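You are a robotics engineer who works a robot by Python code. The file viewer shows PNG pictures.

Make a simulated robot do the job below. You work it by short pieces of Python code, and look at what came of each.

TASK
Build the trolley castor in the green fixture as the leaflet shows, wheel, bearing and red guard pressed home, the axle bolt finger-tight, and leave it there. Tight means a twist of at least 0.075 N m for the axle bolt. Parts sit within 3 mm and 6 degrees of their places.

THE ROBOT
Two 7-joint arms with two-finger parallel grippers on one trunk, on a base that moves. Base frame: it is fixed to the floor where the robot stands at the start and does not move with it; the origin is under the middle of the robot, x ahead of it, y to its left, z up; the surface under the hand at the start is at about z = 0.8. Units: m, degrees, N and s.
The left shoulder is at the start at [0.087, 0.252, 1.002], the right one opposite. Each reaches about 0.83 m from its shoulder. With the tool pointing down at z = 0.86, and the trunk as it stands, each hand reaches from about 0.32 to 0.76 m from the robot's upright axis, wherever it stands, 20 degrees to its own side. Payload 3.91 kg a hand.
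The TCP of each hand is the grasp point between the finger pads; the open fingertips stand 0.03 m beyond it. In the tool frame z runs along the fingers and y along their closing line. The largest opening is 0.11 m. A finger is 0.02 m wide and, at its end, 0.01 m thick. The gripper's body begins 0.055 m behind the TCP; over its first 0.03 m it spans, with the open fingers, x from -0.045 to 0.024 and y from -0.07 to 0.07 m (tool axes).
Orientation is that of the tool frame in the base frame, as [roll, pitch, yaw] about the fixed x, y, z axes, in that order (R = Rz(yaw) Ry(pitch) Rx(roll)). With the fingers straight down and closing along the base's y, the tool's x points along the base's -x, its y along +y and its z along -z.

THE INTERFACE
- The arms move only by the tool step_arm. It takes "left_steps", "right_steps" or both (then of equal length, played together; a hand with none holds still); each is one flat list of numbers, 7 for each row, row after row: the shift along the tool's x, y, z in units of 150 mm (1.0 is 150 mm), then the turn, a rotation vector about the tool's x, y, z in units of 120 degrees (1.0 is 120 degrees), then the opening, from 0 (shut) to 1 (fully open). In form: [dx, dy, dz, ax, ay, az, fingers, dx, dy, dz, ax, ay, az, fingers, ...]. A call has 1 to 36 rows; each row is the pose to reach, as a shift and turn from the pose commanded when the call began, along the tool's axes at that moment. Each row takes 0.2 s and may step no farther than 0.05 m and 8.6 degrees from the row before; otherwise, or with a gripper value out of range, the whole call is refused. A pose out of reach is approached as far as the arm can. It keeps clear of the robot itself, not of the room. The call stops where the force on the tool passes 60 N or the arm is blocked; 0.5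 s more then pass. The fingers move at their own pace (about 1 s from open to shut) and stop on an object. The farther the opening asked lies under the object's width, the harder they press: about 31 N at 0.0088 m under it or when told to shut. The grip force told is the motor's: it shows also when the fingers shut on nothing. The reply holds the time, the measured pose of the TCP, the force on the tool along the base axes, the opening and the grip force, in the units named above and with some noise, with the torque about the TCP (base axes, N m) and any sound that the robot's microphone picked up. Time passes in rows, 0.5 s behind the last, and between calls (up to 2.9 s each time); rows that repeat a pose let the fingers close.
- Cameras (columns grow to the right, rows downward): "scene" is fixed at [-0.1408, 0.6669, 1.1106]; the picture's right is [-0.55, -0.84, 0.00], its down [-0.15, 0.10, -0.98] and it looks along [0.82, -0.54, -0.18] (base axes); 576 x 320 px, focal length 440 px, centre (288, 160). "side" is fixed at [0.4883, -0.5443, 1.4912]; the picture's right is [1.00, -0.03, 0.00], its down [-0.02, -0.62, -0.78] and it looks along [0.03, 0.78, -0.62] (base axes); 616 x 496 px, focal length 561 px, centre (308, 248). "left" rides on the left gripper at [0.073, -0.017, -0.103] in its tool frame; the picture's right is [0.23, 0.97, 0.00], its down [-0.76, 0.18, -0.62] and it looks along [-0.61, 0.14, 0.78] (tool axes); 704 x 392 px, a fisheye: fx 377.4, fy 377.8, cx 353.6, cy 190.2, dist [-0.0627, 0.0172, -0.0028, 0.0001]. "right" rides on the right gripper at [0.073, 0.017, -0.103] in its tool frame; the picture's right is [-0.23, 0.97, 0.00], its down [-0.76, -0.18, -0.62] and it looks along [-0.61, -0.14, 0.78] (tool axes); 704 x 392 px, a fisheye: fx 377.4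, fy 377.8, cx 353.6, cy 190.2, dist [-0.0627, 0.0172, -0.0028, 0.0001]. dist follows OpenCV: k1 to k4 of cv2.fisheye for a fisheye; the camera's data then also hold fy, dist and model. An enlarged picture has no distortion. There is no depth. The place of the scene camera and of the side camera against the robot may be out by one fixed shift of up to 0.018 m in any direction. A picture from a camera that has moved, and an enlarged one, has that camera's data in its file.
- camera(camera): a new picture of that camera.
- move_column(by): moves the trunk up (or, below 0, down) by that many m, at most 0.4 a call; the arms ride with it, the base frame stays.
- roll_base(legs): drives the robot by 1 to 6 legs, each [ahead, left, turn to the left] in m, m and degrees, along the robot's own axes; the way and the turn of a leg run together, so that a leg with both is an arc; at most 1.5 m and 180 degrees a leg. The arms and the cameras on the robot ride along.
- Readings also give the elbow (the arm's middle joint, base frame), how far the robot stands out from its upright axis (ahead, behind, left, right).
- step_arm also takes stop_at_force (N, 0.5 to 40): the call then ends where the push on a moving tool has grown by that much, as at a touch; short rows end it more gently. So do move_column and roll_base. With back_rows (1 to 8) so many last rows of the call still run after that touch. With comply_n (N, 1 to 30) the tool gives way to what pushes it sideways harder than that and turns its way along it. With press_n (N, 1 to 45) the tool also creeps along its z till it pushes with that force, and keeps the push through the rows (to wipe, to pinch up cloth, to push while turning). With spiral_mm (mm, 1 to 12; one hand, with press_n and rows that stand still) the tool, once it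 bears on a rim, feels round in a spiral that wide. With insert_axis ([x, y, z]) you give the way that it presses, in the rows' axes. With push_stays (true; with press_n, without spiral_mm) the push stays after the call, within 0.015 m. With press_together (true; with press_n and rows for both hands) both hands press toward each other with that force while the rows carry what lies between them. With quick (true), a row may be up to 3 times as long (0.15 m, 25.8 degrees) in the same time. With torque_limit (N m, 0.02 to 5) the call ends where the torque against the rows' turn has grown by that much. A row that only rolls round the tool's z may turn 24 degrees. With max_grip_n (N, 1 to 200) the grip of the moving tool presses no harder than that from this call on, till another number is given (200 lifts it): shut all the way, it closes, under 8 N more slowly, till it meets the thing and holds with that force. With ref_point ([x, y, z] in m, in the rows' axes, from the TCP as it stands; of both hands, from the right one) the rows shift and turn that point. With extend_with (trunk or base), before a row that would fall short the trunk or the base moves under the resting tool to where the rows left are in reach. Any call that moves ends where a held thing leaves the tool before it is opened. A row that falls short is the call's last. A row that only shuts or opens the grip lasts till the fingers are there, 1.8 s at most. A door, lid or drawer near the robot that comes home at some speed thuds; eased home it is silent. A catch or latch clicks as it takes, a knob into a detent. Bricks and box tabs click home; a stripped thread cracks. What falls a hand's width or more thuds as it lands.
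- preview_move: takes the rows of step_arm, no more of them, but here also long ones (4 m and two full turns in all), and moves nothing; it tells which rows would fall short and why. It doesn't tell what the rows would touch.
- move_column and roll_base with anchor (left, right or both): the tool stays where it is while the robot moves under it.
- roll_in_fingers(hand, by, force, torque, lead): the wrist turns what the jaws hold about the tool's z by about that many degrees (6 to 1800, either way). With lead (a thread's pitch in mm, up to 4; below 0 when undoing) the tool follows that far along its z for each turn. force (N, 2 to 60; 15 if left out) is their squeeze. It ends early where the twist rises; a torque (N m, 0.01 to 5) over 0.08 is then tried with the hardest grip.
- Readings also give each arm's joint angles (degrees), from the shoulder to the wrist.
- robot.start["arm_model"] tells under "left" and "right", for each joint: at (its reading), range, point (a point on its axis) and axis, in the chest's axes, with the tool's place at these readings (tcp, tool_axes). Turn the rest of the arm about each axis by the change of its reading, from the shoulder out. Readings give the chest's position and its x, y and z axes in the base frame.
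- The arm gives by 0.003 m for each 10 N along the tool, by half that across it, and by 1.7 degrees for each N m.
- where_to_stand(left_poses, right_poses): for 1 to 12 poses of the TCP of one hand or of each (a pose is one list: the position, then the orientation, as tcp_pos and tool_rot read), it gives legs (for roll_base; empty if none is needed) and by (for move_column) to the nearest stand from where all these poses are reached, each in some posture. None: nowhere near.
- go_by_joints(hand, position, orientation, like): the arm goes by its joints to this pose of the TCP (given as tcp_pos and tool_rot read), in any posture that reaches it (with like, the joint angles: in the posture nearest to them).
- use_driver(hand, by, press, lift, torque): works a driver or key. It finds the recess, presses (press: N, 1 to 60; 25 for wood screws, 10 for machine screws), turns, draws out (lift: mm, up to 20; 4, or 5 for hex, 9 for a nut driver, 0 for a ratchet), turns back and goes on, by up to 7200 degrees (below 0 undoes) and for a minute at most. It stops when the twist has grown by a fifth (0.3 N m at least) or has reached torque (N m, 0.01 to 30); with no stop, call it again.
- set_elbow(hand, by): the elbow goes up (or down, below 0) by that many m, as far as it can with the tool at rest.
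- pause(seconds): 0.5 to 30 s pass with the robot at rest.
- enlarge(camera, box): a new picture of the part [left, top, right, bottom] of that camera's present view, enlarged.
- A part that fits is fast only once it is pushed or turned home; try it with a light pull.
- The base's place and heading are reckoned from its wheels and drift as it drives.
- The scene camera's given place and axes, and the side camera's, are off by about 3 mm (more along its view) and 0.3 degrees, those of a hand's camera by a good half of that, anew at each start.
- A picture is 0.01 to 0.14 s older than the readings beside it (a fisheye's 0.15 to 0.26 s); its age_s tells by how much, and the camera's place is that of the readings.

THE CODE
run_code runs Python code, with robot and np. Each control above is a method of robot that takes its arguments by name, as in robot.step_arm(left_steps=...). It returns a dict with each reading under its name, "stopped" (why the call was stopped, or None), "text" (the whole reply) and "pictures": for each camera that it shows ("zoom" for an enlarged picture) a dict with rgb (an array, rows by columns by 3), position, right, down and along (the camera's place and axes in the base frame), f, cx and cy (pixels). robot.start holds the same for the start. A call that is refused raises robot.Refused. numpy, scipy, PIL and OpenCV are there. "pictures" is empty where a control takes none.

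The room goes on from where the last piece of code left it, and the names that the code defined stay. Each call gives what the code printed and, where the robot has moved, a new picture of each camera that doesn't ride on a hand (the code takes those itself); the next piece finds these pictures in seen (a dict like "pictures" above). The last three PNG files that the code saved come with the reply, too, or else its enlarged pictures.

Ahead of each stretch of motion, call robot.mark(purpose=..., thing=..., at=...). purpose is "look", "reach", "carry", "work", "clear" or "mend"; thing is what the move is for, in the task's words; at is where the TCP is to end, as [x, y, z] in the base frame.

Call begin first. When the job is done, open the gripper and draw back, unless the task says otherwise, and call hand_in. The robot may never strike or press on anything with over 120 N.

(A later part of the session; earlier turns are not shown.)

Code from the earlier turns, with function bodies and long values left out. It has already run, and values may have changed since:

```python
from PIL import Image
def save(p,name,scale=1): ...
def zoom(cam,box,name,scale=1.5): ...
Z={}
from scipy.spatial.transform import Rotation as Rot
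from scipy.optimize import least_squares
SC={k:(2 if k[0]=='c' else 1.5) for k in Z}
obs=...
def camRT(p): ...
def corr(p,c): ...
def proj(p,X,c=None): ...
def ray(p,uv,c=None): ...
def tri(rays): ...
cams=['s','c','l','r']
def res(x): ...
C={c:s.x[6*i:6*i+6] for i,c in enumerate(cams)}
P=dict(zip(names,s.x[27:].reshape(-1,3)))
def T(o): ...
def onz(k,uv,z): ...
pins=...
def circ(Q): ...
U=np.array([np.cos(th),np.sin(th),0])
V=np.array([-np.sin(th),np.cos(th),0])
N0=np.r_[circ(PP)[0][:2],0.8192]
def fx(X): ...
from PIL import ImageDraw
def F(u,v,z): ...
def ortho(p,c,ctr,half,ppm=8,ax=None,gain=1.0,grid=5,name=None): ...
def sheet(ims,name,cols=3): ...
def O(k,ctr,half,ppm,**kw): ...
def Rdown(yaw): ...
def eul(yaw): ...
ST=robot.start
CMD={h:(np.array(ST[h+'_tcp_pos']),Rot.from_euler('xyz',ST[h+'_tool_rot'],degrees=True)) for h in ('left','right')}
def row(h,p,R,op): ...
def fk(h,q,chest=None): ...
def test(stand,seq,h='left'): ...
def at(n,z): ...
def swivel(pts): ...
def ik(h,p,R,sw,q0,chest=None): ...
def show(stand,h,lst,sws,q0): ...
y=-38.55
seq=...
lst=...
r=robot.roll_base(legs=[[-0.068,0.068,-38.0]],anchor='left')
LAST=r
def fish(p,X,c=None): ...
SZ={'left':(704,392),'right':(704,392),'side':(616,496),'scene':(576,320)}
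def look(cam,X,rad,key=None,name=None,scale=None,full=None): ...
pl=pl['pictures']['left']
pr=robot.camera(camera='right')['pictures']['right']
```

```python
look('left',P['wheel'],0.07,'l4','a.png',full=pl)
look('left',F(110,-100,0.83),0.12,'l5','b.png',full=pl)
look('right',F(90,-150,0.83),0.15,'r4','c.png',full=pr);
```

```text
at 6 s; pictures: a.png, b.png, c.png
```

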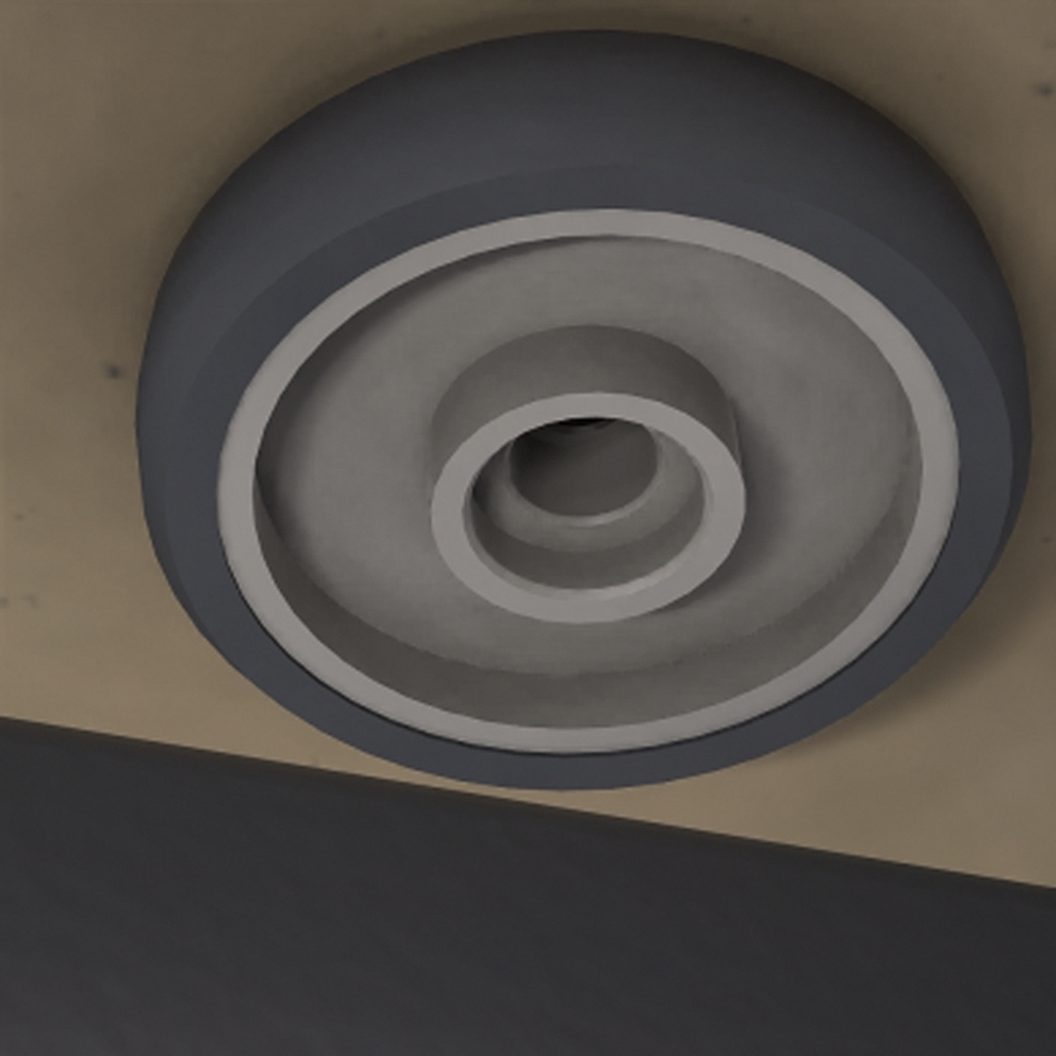

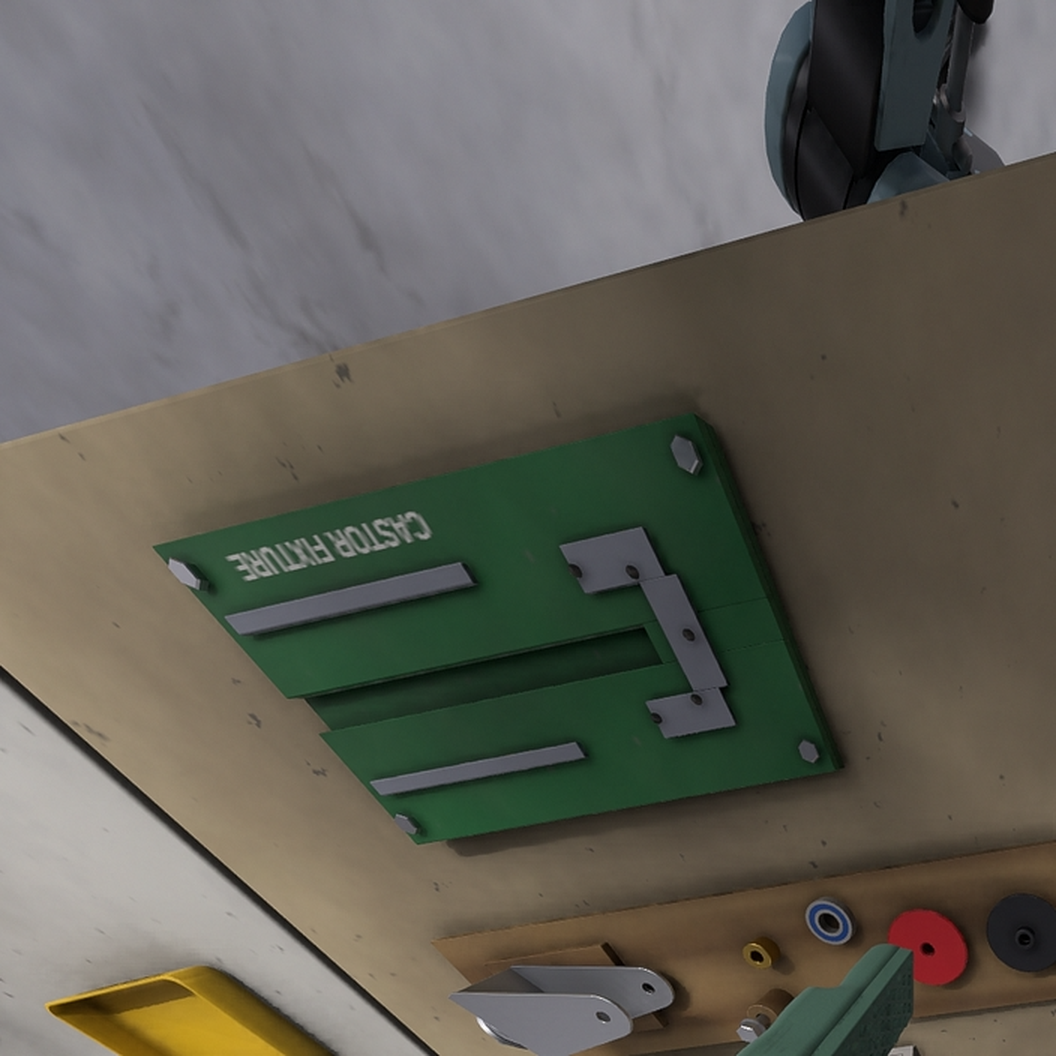

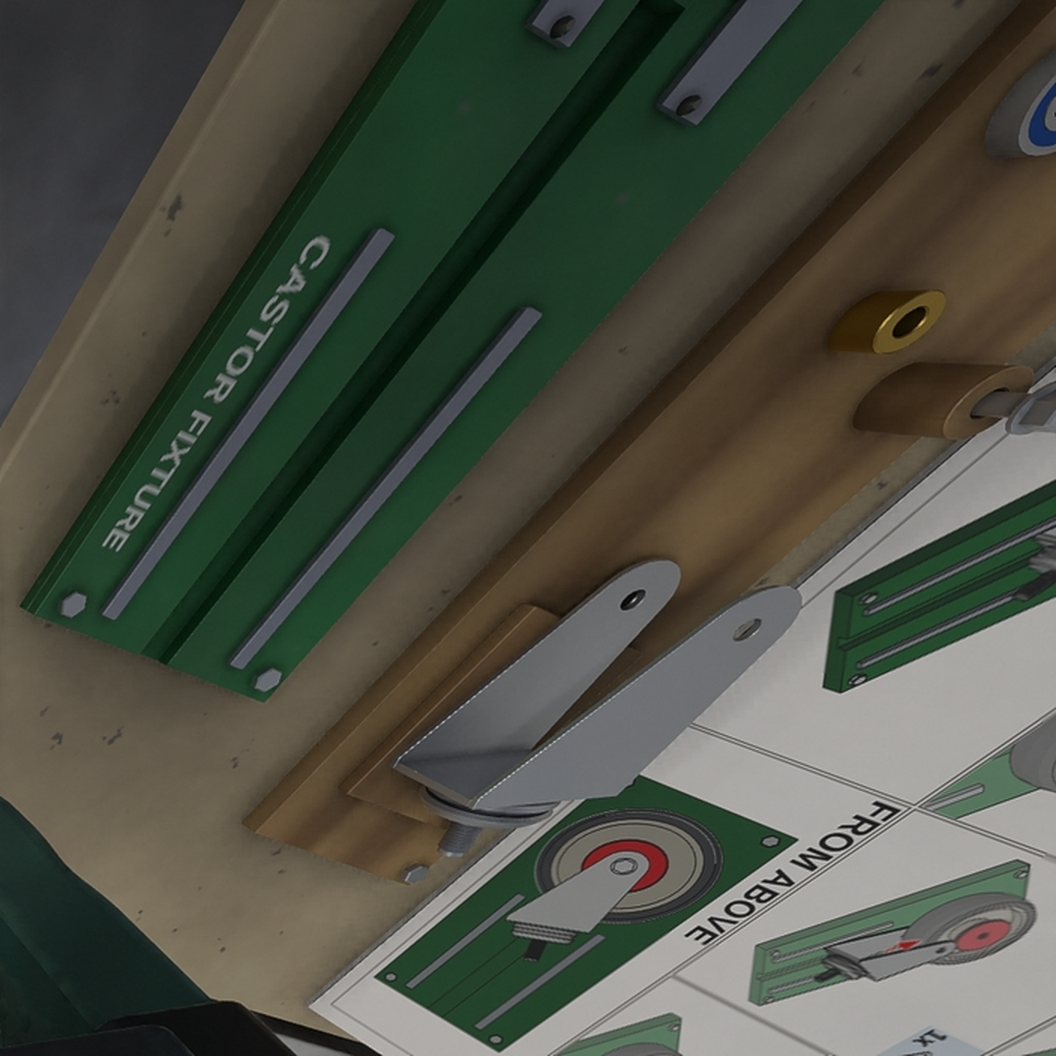

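```python
OLD={'l1','l2','lw','r1','r2','r3'}
def add(k,d):
    for n,v in d.items(): obs.setdefault(n,{})[k]=v
for n,o in pins.items(): obs[n]=dict(o); P[n]=T(o)[0]
del obs['bolt']['l2']
add('l3',{'black':(938,563),'red':(663,590),'bear':(383.5,514.5),'spacer':(180,610),'bolt':(152,832),'fA':(323,31)})
add('l4',{'wheel':(588,509)})
add('l5',{'fA':(808,751.5),'fB':(684,454),'fC':(402,824),'fD':(182,573),'n1':(641,527),'n2':(735,726),'n3':(664,738),'n4':(559,544),'n7':(677,574),'n8':(725,686),'fh_top':(602,1018),'fh_bot':(648,988),'bear':(828,922),'spacer':(757,955)})
add('r2',{'fD':(96,484)})
add('r4',{'fD':(74,604),'fC':(269,680),'spacer':(909,321),'fh_top':(747,630),'fh_bot':(633,600),'bb2':(418,875),'n5':(569,48),'n4':(531,28),'n3':(696,125),'n6':(661,110)})
P['fD']=F(-58,-211,0.8203)
G=np.zeros(3)
def gapply(g,X):
    return Rot.from_euler('z',g[2]).apply(X)+np.r_[g[:2],0]
SIG={}
def BA(verbose=True):
    global C,G,N0,U,V
    names=list(obs); newk=sorted({k for o in obs.values() for k in o if k[0] in 'lr' and k not in OLD})
    def res(x):
        Cc={c:x[6*i:6*i+6] for i,c in enumerate(cams)}; g=x[24:27]; Q=x[27:].reshape(-1,3); r=[]
        Qo=gapply(g,Q)
        for k in sorted({k for o in obs.values() for k in o}):
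            idx=[i for i,n in enumerate(names) if k in obs[n]]
            uv=np.array([obs[names[i]][k] for i in idx])/SC[k]
            r+=list(((proj(Z[k],(Qo if k in OLD else Q)[idx],Cc[k[0]])-uv)/SIG.get(k,0.6)).ravel())
        for c in 'sc': r+=list(Cc[c][:3]/0.02)+list(Cc[c][3:]/np.radians(1))
        for c in 'lr': r+=list(Cc[c][:3]/0.0015)+list(Cc[c][3:]/np.radians(0.18))
        zz=np.array([Q[names.index(n),2] for n in ('fA','fB','fC','fD')]); r+=list((zz-zz.mean())/0.0001)
        return np.array(r)
    s=least_squares(res,np.r_[np.concatenate([C[c] for c in cams]),G,np.concatenate([P[n] for n in names])],x_scale=0.001,loss='soft_l1')
    C={c:s.x[6*i:6*i+6] for i,c in enumerate(cams)}; G=s.x[24:27]; P.update(dict(zip(names,s.x[27:].reshape(-1,3))))
    N0=np.r_[circ([P[n] for n in pins])[0][:2],np.mean([P['n%d'%i][2] for i in range(1,9)])]; P['nest']=N0
    d=P['fA']+P['fB']-P['fC']-P['fD']; d[2]=0; V=d/np.linalg.norm(d); U=np.array([V[1],-V[0],0])
    print('cost',s.cost,len(s.fun),'G',G[:2],np.degrees(G[2]),'nest',N0,'ang',np.degrees(np.arctan2(U[1],U[0])))
    for c in cams: print(c,C[c][:3]*1000,np.degrees(C[c][3:]))
    if verbose:
      for n in names: print(n,P[n],fx(P[n]),' '.join('%s:%.1f,%.1f'%(k,*(proj(Z[k],gapply(G,P[n]) if k in OLD else P[n],C[k[0]])[0]-np.array(v)/SC[k])) for k,v in obs[n].items()))
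BA()
```

```text
cost 60.67654438734162 276 G [-0.0013 -0.0004] -0.6492056012936571 nest [0.4354 0.1098 0.8181] ang 22.069504411536414
s [6.5046 4.8781 2.4687] [ 0.0032 -0.7021 -0.2813]
c [ 1.2772 13.3656 -1.0923] [ 0.1647 -0.7157  0.0169]
l [-1.2904  0.1753 -1.0313] [-0.2175  0.0953 -0.0796]
r [-1.9772  0.0421  1.1659] [ 0.0684 -0.041   0.0002]
black [0.5409 0.3421 0.8337] [185.  175.6  15.6] s1:0.0,0.2 c1:-0.0,-0.2 l1:0.7,0.1 r1:0.0,-0.1 l3:-0.4,-0.1
red [0.5692 0.2724 0.8253] [185.1 100.4   7.2] s1:-0.0,0.1 c1:0.3,0.1 l1:0.1,-0.0 r1:0.4,0.2 l3:-0.0,0.3
bear [0.5687 0.2004 0.8202] [157.6  33.8   2.1] s1:-0.3,-0.2 s2:-0.5,-0.1 c1:0.6,0.3 c2:0.2,0.4 l1:0.2,0.3 l2:-0.1,1.5 r1:-0.2,0.5 l3:-0.2,0.5 l5:0.3,0.3
spacer [0.6053 0.1486 0.8264] [172.1 -27.9   8.4] s2:-0.4,0.3 c2:-0.1,0.4 l1:-0.2,0.2 l2:-0.0,0.6 r1:-0.1,-0.3 r2:0.5,-0.5 l3:-0.2,0.2 l5:-0.2,0.7 r4:0.1,0.4
bolt [0.6504 0.1534 0.8647] [215.7 -40.4  46.6] s2:0.1,-0.3 c2:-0.0,0.8 l3:-0.3,0.1
bb1 [0.4832 0.3587 0.8159] [137.9 212.7  -2.1] s1:0.3,-0.2 c1:0.3,0.4 l1:-0.1,-0.1 r1:0.6,0.4
bb2 [ 0.7587 -0.0539  0.815 ] [ 238.2 -273.2   -3.1] s3:0.0,-0.1 r3:0.0,-0.1 r4:-0.1,0.1
fA [0.4631 0.1966 0.8193] [58.3 70.   1.3] sn:0.7,-0.1 c3:0.2,0.3 l1:0.2,-0.3 l2:-0.7,0.1 r1:-0.0,1.0 l3:0.5,-0.5 l5:-0.3,-0.1
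fB [0.3552 0.1528 0.8193] [-58.1  69.9   1.2] c3:-0.0,0.2 r1:0.6,0.7 l5:-0.5,-0.4
fC [ 0.5688 -0.0642  0.8193] [  58.3 -211.4    1.2] c3:0.2,-1.2 l2:-0.1,-0.9 r2:0.2,-0.1 r3:0.1,0.2 l5:2.0,-0.0 r4:0.1,0.9
wheel [0.7133 0.4908 0.8339] [400.8 248.7  15.8] cw:-0.6,-1.0 sw:-0.1,-0.0 lw:0.3,0.1 r1:-1.5,-0.1 l4:-0.2,-0.3
fh_top [0.6568 0.058  0.8688] [ 185.7 -131.2   50.7] s3:0.3,0.5 c2:0.2,-0.4 l2:-0.2,0.2 r3:0.7,-0.6 l5:0.6,-0.8 r4:0.1,0.5
fh_bot [0.6565 0.0584 0.822 ] [ 185.7 -130.8    4. ] c2:-0.1,0.1 l2:-0.2,-0.1 s3:0.0,-0.1 l5:0.2,-0.2 r4:0.1,0.1
n1 [0.3857 0.1258 0.8181] [-40.   33.5   0. ] sn:-0.0,0.1 c3:0.0,-0.2 r1:0.1,-0.1 l5:0.2,0.0
n2 [0.4599 0.1559 0.8182] [40.  33.5  0.1] sn:0.2,0.0 c3:-0.3,-0.6 r1:-0.5,-0.2 l2:0.2,-0.3 l5:0.2,-0.9
n3 [0.4771 0.1136 0.8181] [ 40.1 -12.2   0.1] sn:0.3,-0.2 c3:-0.2,-0.1 r1:-0.5,-0.0 r2:0.1,-0.3 l2:-0.1,-0.6 l5:0.8,0.0 r4:-0.1,0.2
n4 [0.403  0.0833 0.8179] [-39.9 -12.4  -0.1] sn:-0.3,-0.3 c3:0.6,0.2 r1:-0.1,-0.1 r2:-0.3,1.6 l5:-0.0,1.3 r4:-0.1,-1.9
n5 [0.4189 0.0899 0.818 ] [-22.7 -12.2  -0.1] sn:-0.1,-0.3 c3:-0.8,-0.2 r1:-0.1,0.0 r2:-0.8,0.0 r4:-0.5,-0.6
n6 [0.461  0.107  0.8179] [ 22.7 -12.3  -0.1] sn:0.1,-0.0 c3:0.6,1.0 r1:-0.4,1.7 r2:0.4,0.1 l2:-0.5,0.3 r4:-0.0,-3.6
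n7 [0.3997 0.1384 0.818 ] [-22.3  39.9  -0. ] sn:-0.2,0.1 c3:-0.9,-0.1 r1:-0.3,-0.4 l5:-0.3,0.3
n8 [0.4414 0.1548 0.8182] [22.5 39.5  0.2] sn:0.4,0.4 c3:0.0,-0.9 r1:0.2,-0.6 l5:1.3,-0.6
p0 [0.4233 0.1397 0.8225] [ 0.  32.2  4.4] sn:-0.0,0.0 c3:-0.1,-0.0
p1 [0.404  0.1177 0.8224] [-26.1  19.2   4.3] sn:-0.1,0.1 c3:-0.1,-0.1
p2 [0.4525 0.137  0.8225] [26.1 18.8  4.5] sn:0.1,-0.1 c3:0.1,0.1
p3 [0.4108 0.089  0.8224] [-30.6 -10.1   4.3] sn:-0.2,0.2 c3:-0.3,-0.2
p4 [0.4676 0.1121 0.8223] [ 30.7 -10.    4.3] sn:-0.1,0.1 c3:-0.2,-0.1
fD [ 0.4609 -0.1081  0.8193] [ -58.2 -211.5    1.2] l5:0.6,0.1 r2:-0.3,-0.7 r4:0.3,1.4
at 6 s; pictures: none, as the robot has not moved
```

```python
def meas(r=None,h='left'):
    r=r or LAST; return np.array(r[h+'_tcp_pos']),Rot.from_euler('xyz',r[h+'_tool_rot'],degrees=True)
CMD['left']=meas(); OP=0.11
def brief(r):
    print('t',r['t'],'pos',r['left_tcp_pos'],'rot',r['left_tool_rot'],'F',r['left_wrist_force'],'M',r['left_moment'],'open',r['left_opening'],'grip',r['left_finger_force'],'q',r['left_joint angles'],'stopped',r['stopped'])
    skip=('t:','left_','right_','trunk','robot x','stands','chest')
    ex=[l for l in r['text'].split('\n') if not l.startswith(skip)]
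    if ex: print('  >>',' | '.join(ex))
def curve(wps,rad=0.04):
    wps=[np.array(w,float) for w in wps]; out=[wps[0]]
    for i in range(1,len(wps)-1):
        a,b,c=wps[i-1],wps[i],wps[i+1]; la,lc=np.linalg.norm(b-a),np.linalg.norm(c-b)
        ri=rad[i-1] if np.ndim(rad) else rad
        ra=min(ri,la*(0.5 if i>1 else 0.95)); rc=min(ri,lc*(0.5 if i<len(wps)-2 else 0.95))
        p0=b+(a-b)*ra/la; p2=b+(c-b)*rc/lc
        out+=[(1-t)**2*p0+2*t*(1-t)*b+t*t*p2 for t in np.linspace(0,1,20)]
    out.append(wps[-1]); return np.array(out)
def plan(wps,R1=None,op=None,v=0.035,rad=0.04,turn=(0,1),opw=(0,1),nmin=3):
    p0,R0=CMD['left']; R1=R0 if R1 is None else R1; op=OP if op is None else op
    c=curve([p0]+list(wps),rad); L=np.r_[0,np.cumsum(np.linalg.norm(np.diff(c,axis=0),axis=1))]
    rv=(R0.inv()*R1).as_rotvec()
    ss=lambda x:(lambda t:t*t*(3-2*t))(np.clip(x,0,1))
    for n in range(nmin,37):
        s=ss(np.arange(0,n+1)/n); w=np.clip((s-turn[0])/(turn[1]-turn[0]),0,1)
        if np.diff(s).max()*L[-1]<=v and np.diff(w).max()*np.degrees(np.linalg.norm(rv))<=7: break
    o=np.clip((s-opw[0])/(opw[1]-opw[0]),0,1)
    return [(np.array([np.interp(si*L[-1],L,c[:,j]) for j in range(3)]),R0*Rot.from_rotvec(rv*wi),OP+(op-OP)*oi) for si,wi,oi in list(zip(s,w,o))[1:]]
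def run(poses,check=False,**kw):
    global LAST,OP
    rows=sum([row('left',*p) for p in poses],[])
    if check:
        t=robot.preview_move(left_steps=rows)['text']
        if 'every row' not in t: print(t); raise RuntimeError('preview')
    r=robot.step_arm(left_steps=rows,**kw); LAST=r; OP=poses[-1][2]
    if r['stopped'] or 'press_n' in kw or 'comply_n' in kw: CMD['left']=(meas()[0],poses[-1][1])
    else: CMD['left']=(poses[-1][0],poses[-1][1])
    brief(r); print('  err mm',np.round(1000*(meas()[0]-poses[-1][0]),1),'deg',np.round(np.degrees((meas()[1]*poses[-1][1].inv()).as_rotvec()),2))
    return r
YAW=-37.9; RW=Rdown(YAW)
robot.mark(purpose='reach',thing='black guard',at=list(at('black',0.857)))
run(plan([at('black',0.95),at('black',0.882)],RW,0.032,rad=0.06,turn=(0,0.85),opw=(0,0.8)),check=True)
pl=robot.camera(camera='left')['pictures']['left']; save(pl,'a.png',1.5)
look('left',P['black'],0.045,'l6','b.png',full=pl)
look('left',(P['bear']+P['red'])/2,0.09,'l7','c.png',full=pl);
```

```text
t 8.1 pos [0.5407, 0.3409, 0.8827] rot [-179.7, -0.2, 142.1] F [-0.4, 0.5, -0.8] M [-0.03, 0.0, -0.01] open 0.0333 grip 0.1 q [82.1, 118.0, -49.8, 117.8, 107.1, -81.7, 4.8] stopped None
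  >> left joints allow a turn about the tool's z of: [180.0, -190.0]
  err mm [-0.2 -1.2  0.7] deg [-0.11  0.34  0.  ]
at 8 s; pictures: scene, side, a.png, b.png, c.png
```

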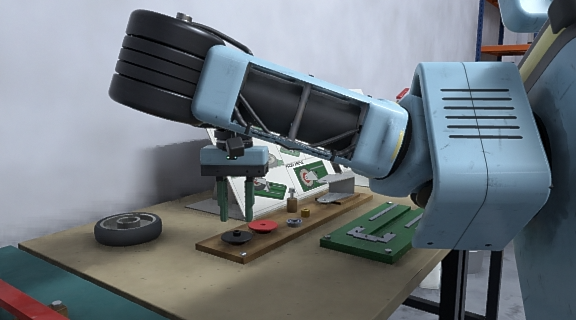

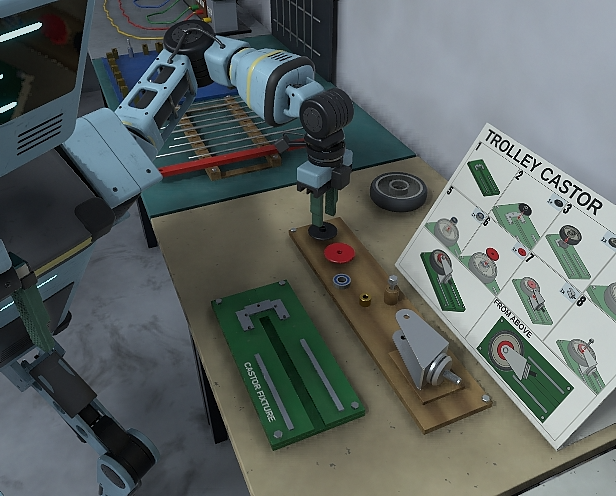

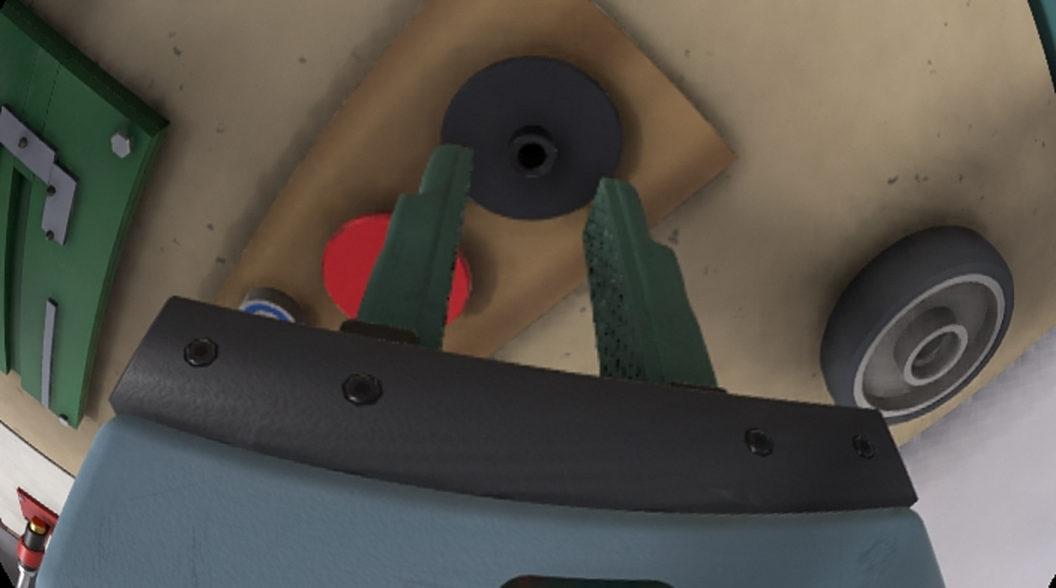

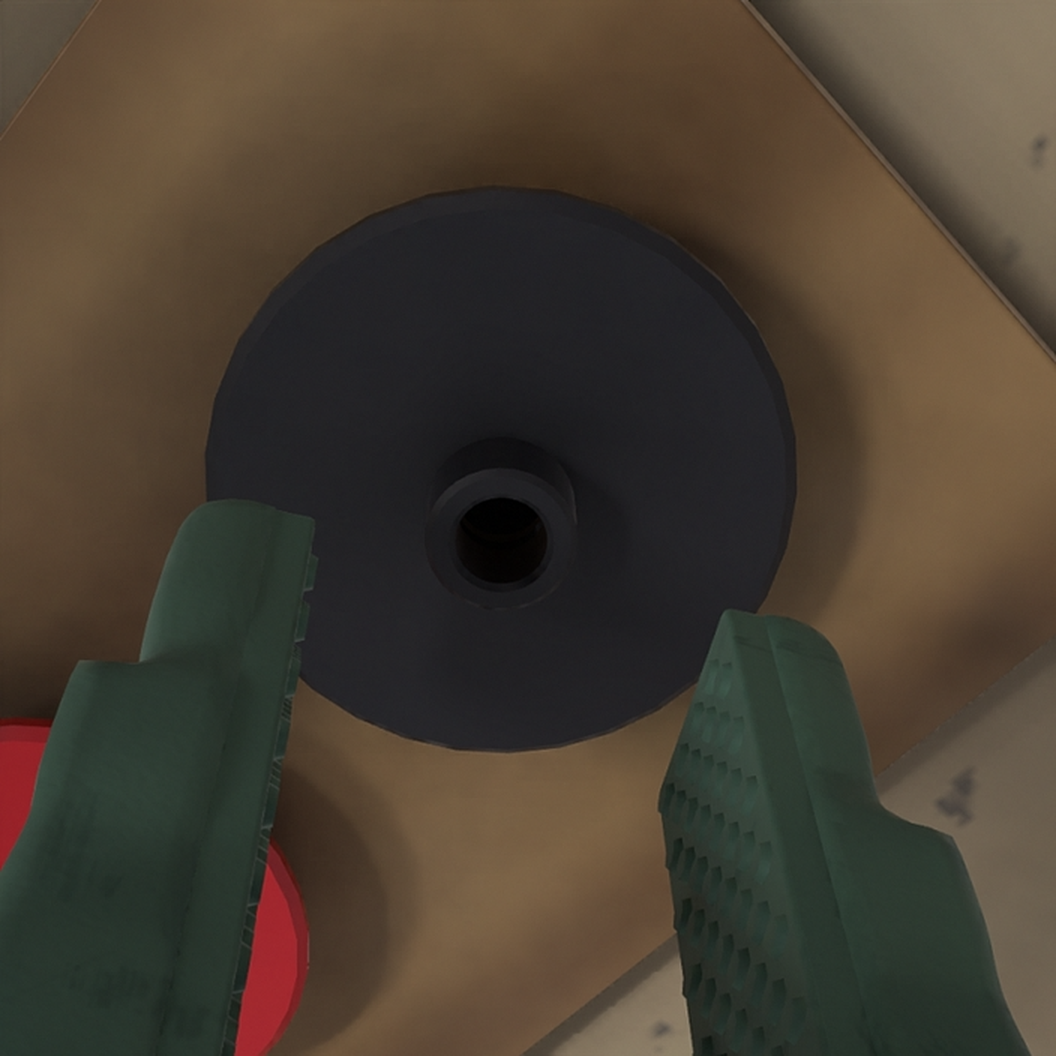

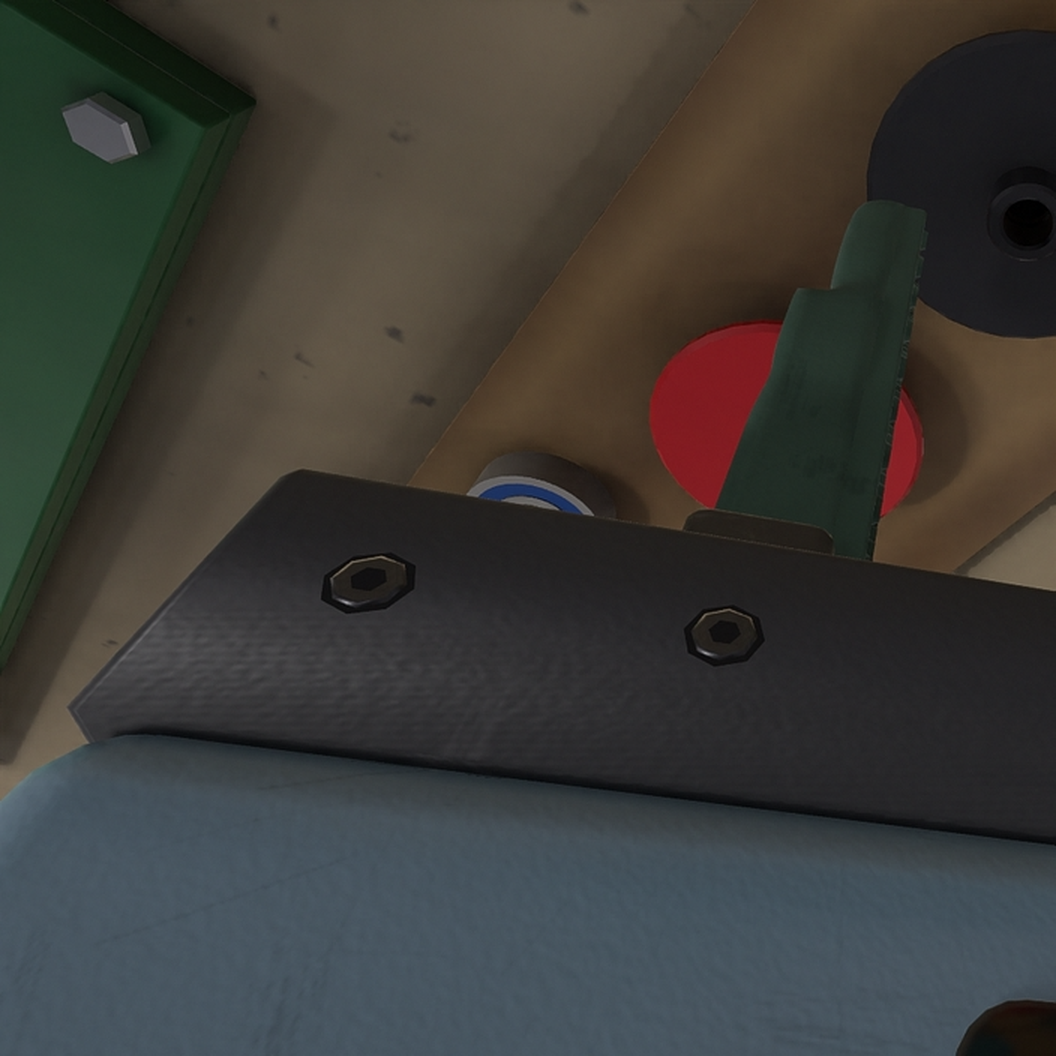

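```python
def overlay(k,pts=(),lines=(),name=None,gain=1.0,crop=None,scale=None):
    p=Z[k]; s=scale or SC[k]; im=(255*np.clip((p['rgb']/255.)**(1/gain),0,1)).astype(np.uint8)
    I=Image.fromarray(im).resize((int(im.shape[1]*s),int(im.shape[0]*s)),Image.LANCZOS); d=ImageDraw.Draw(I)
    for X in pts:
        u,v=proj(p,X,C[k[0]])[0]*s; d.line([u-5,v,u+5,v],fill=(255,255,0)); d.line([u,v-5,u,v+5],fill=(255,255,0))
    for Lx in lines:
        for u,v in proj(p,np.array(Lx),C[k[0]])*s: d.ellipse([u-.8,v-.8,u+.8,v+.8],fill=(255,0,255))
    if crop: I=I.crop(crop)
    if name: I.save(name)
    return I
def ring(c,r,n=48): return [np.array(c)+r*np.array([np.cos(a),np.sin(a),0]) for a in np.linspace(0,2*np.pi,n,endpoint=False)]
def tips(r=None):
    r=r or LAST; p,R=meas(r); o=r['left_opening']/2
    return [p+R.apply([sx*0.01,sy*o,0.03]) for sx in(1,-1) for sy in (1,-1)]
print(proj(Z['l6'],P['black'],C['l'])*1.5,proj(Z['l7'],P['fA'],C['l'])*1.5)
look('scene',at('black',0.84),0.04,'c4'); look('side',at('black',0.84),0.05,'s4')
ln=[ring(P['black'],0.0073),ring(P['black']-[0,0,0.0085],0.0073),ring(P['black']-[0,0,0.0105],0.029)]
overlay('c4',tips(),ln,'a.png',1.5); overlay('s4',tips(),ln,'b.png',1.5); overlay('l6',tips(),ln,'c.png',1.5)
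print(Z['l6']['position'],meas()[1].inv().apply(Z['l6']['position']-meas()[0]))
```

```text
[[521.7969 576.0434]] [[122.6308 151.9558]]
[0.4714 0.3729 0.9865] [ 0.0747 -0.0179 -0.1034]
at 8 s; pictures: a.png, b.png, c.png
```

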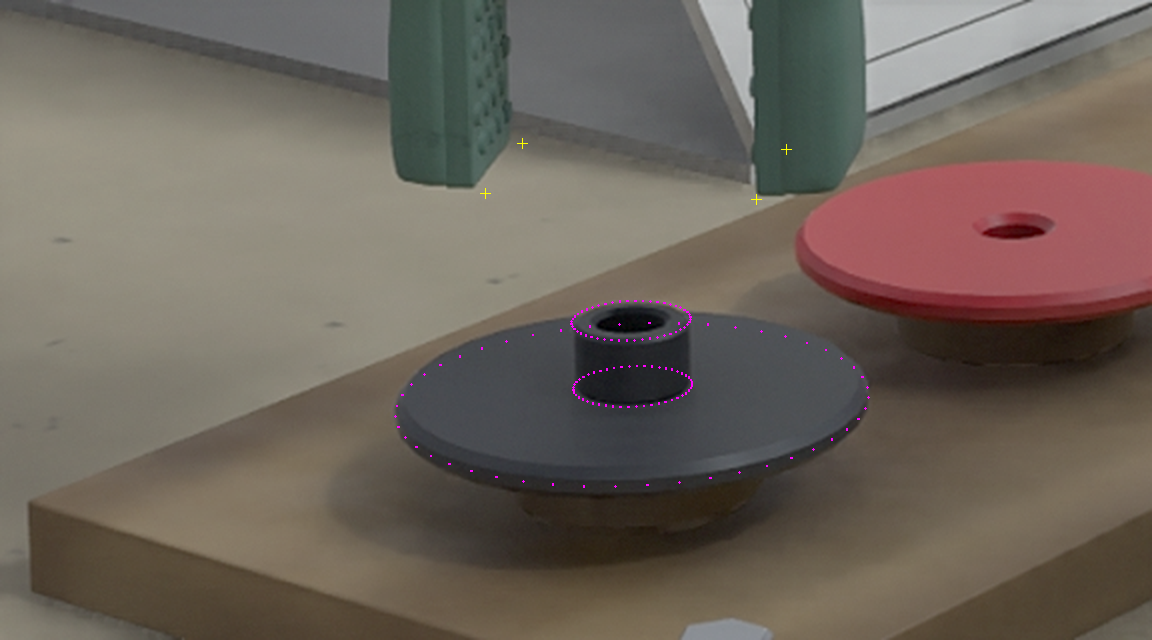

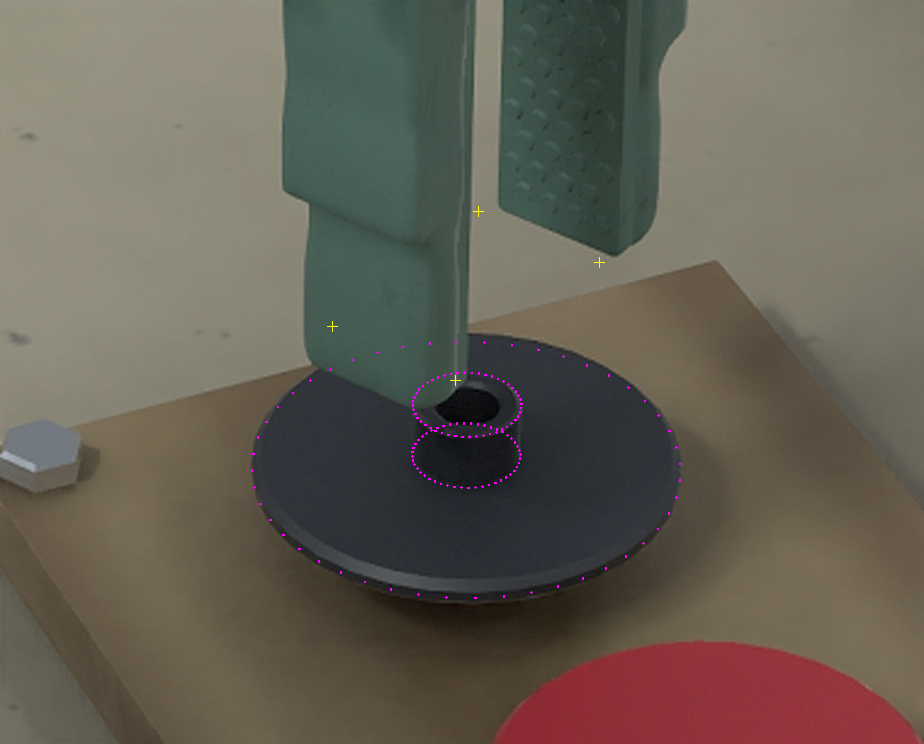

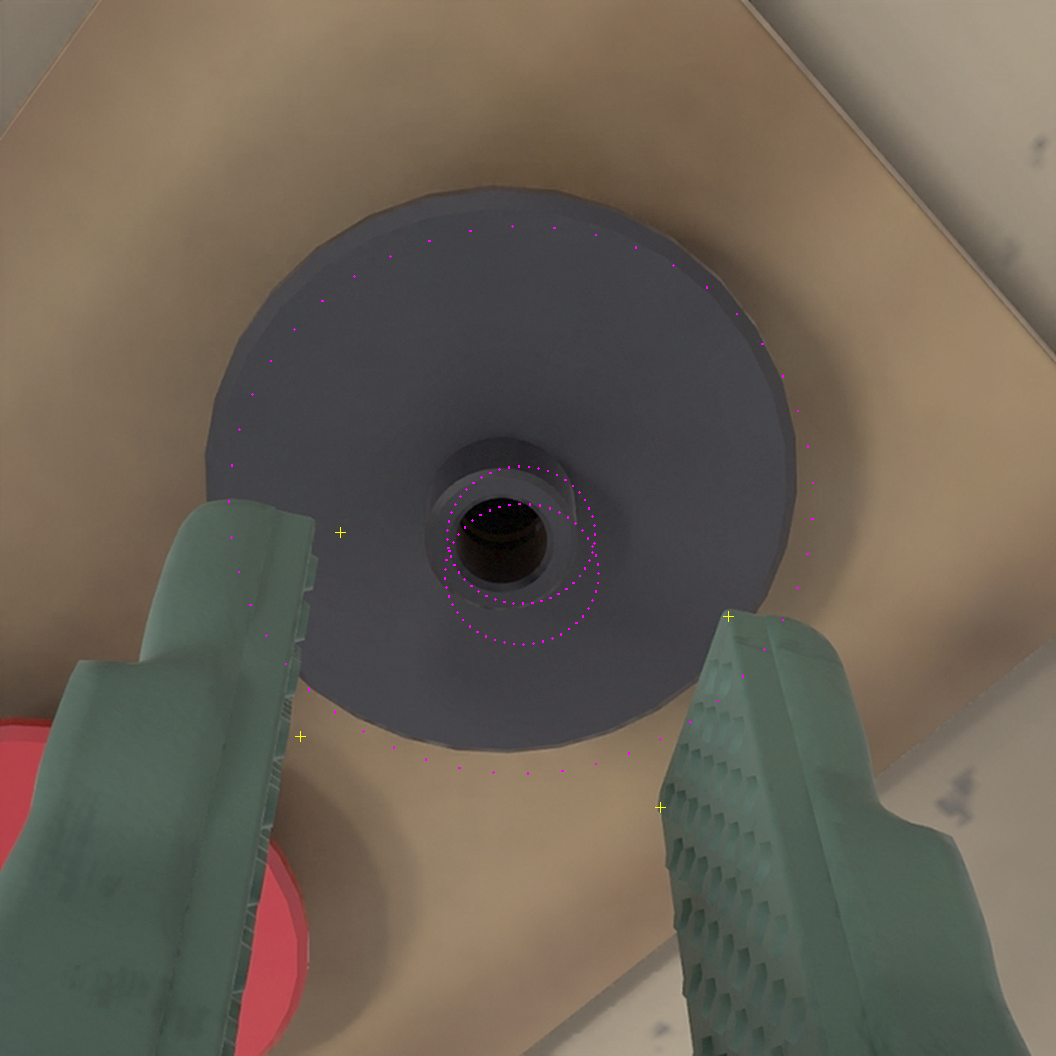

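```python
tp=tips()
A,e1=T({'c4':(474,187),'s4':(499,209)}); B,e2=T({'c4':(510,136),'s4':(616,257)})
print(A,e1,B,e2,np.linalg.norm(A-B))
p,R=meas(); print(R.inv().apply(A-p)*1000,R.inv().apply(B-p)*1000)
r=robot.camera(camera='left'); print({k:v for k,v in r.items() if k!='pictures'})
print(fk('left',LAST['left_joint angles'],LAST)[0][-1],LAST['chest position'],LAST['robot x, y, heading'])
look('left',P['wheel'],0.07,'l8',full=pl); look('left',F(40,0,0.82),0.09,'l9',full=pl); look('left',F(150,200,0.82),0.07,'l10',full=pl)
overlay('l8',[P['wheel']],name='a.png'); overlay('l9',[P[n] for n in ['fA','fC','n2','n3','n6','n8','n7','n1','n4','n5']],name='b.png'); overlay('l10',[P['bb1']],name='c.png');
```

```text
[0.5457 0.3604 0.8528] [np.float64(0.05), np.float64(0.05)] [0.5608 0.3485 0.8531] [np.float64(0.04), np.float64(0.04)] 0.019257376825653
[ 7.9475 18.6081 29.8455] [-11.3068  18.5485  29.5065]
{'stopped': None, 'text': 'taken', 'taken': ''}
[0.5403 0.3421 0.8838] [0.0164, 0.0421, 1.0145] [-0.0448, 0.0835, -37.2]
at 8 s; pictures: a.png, b.png, c.png
```

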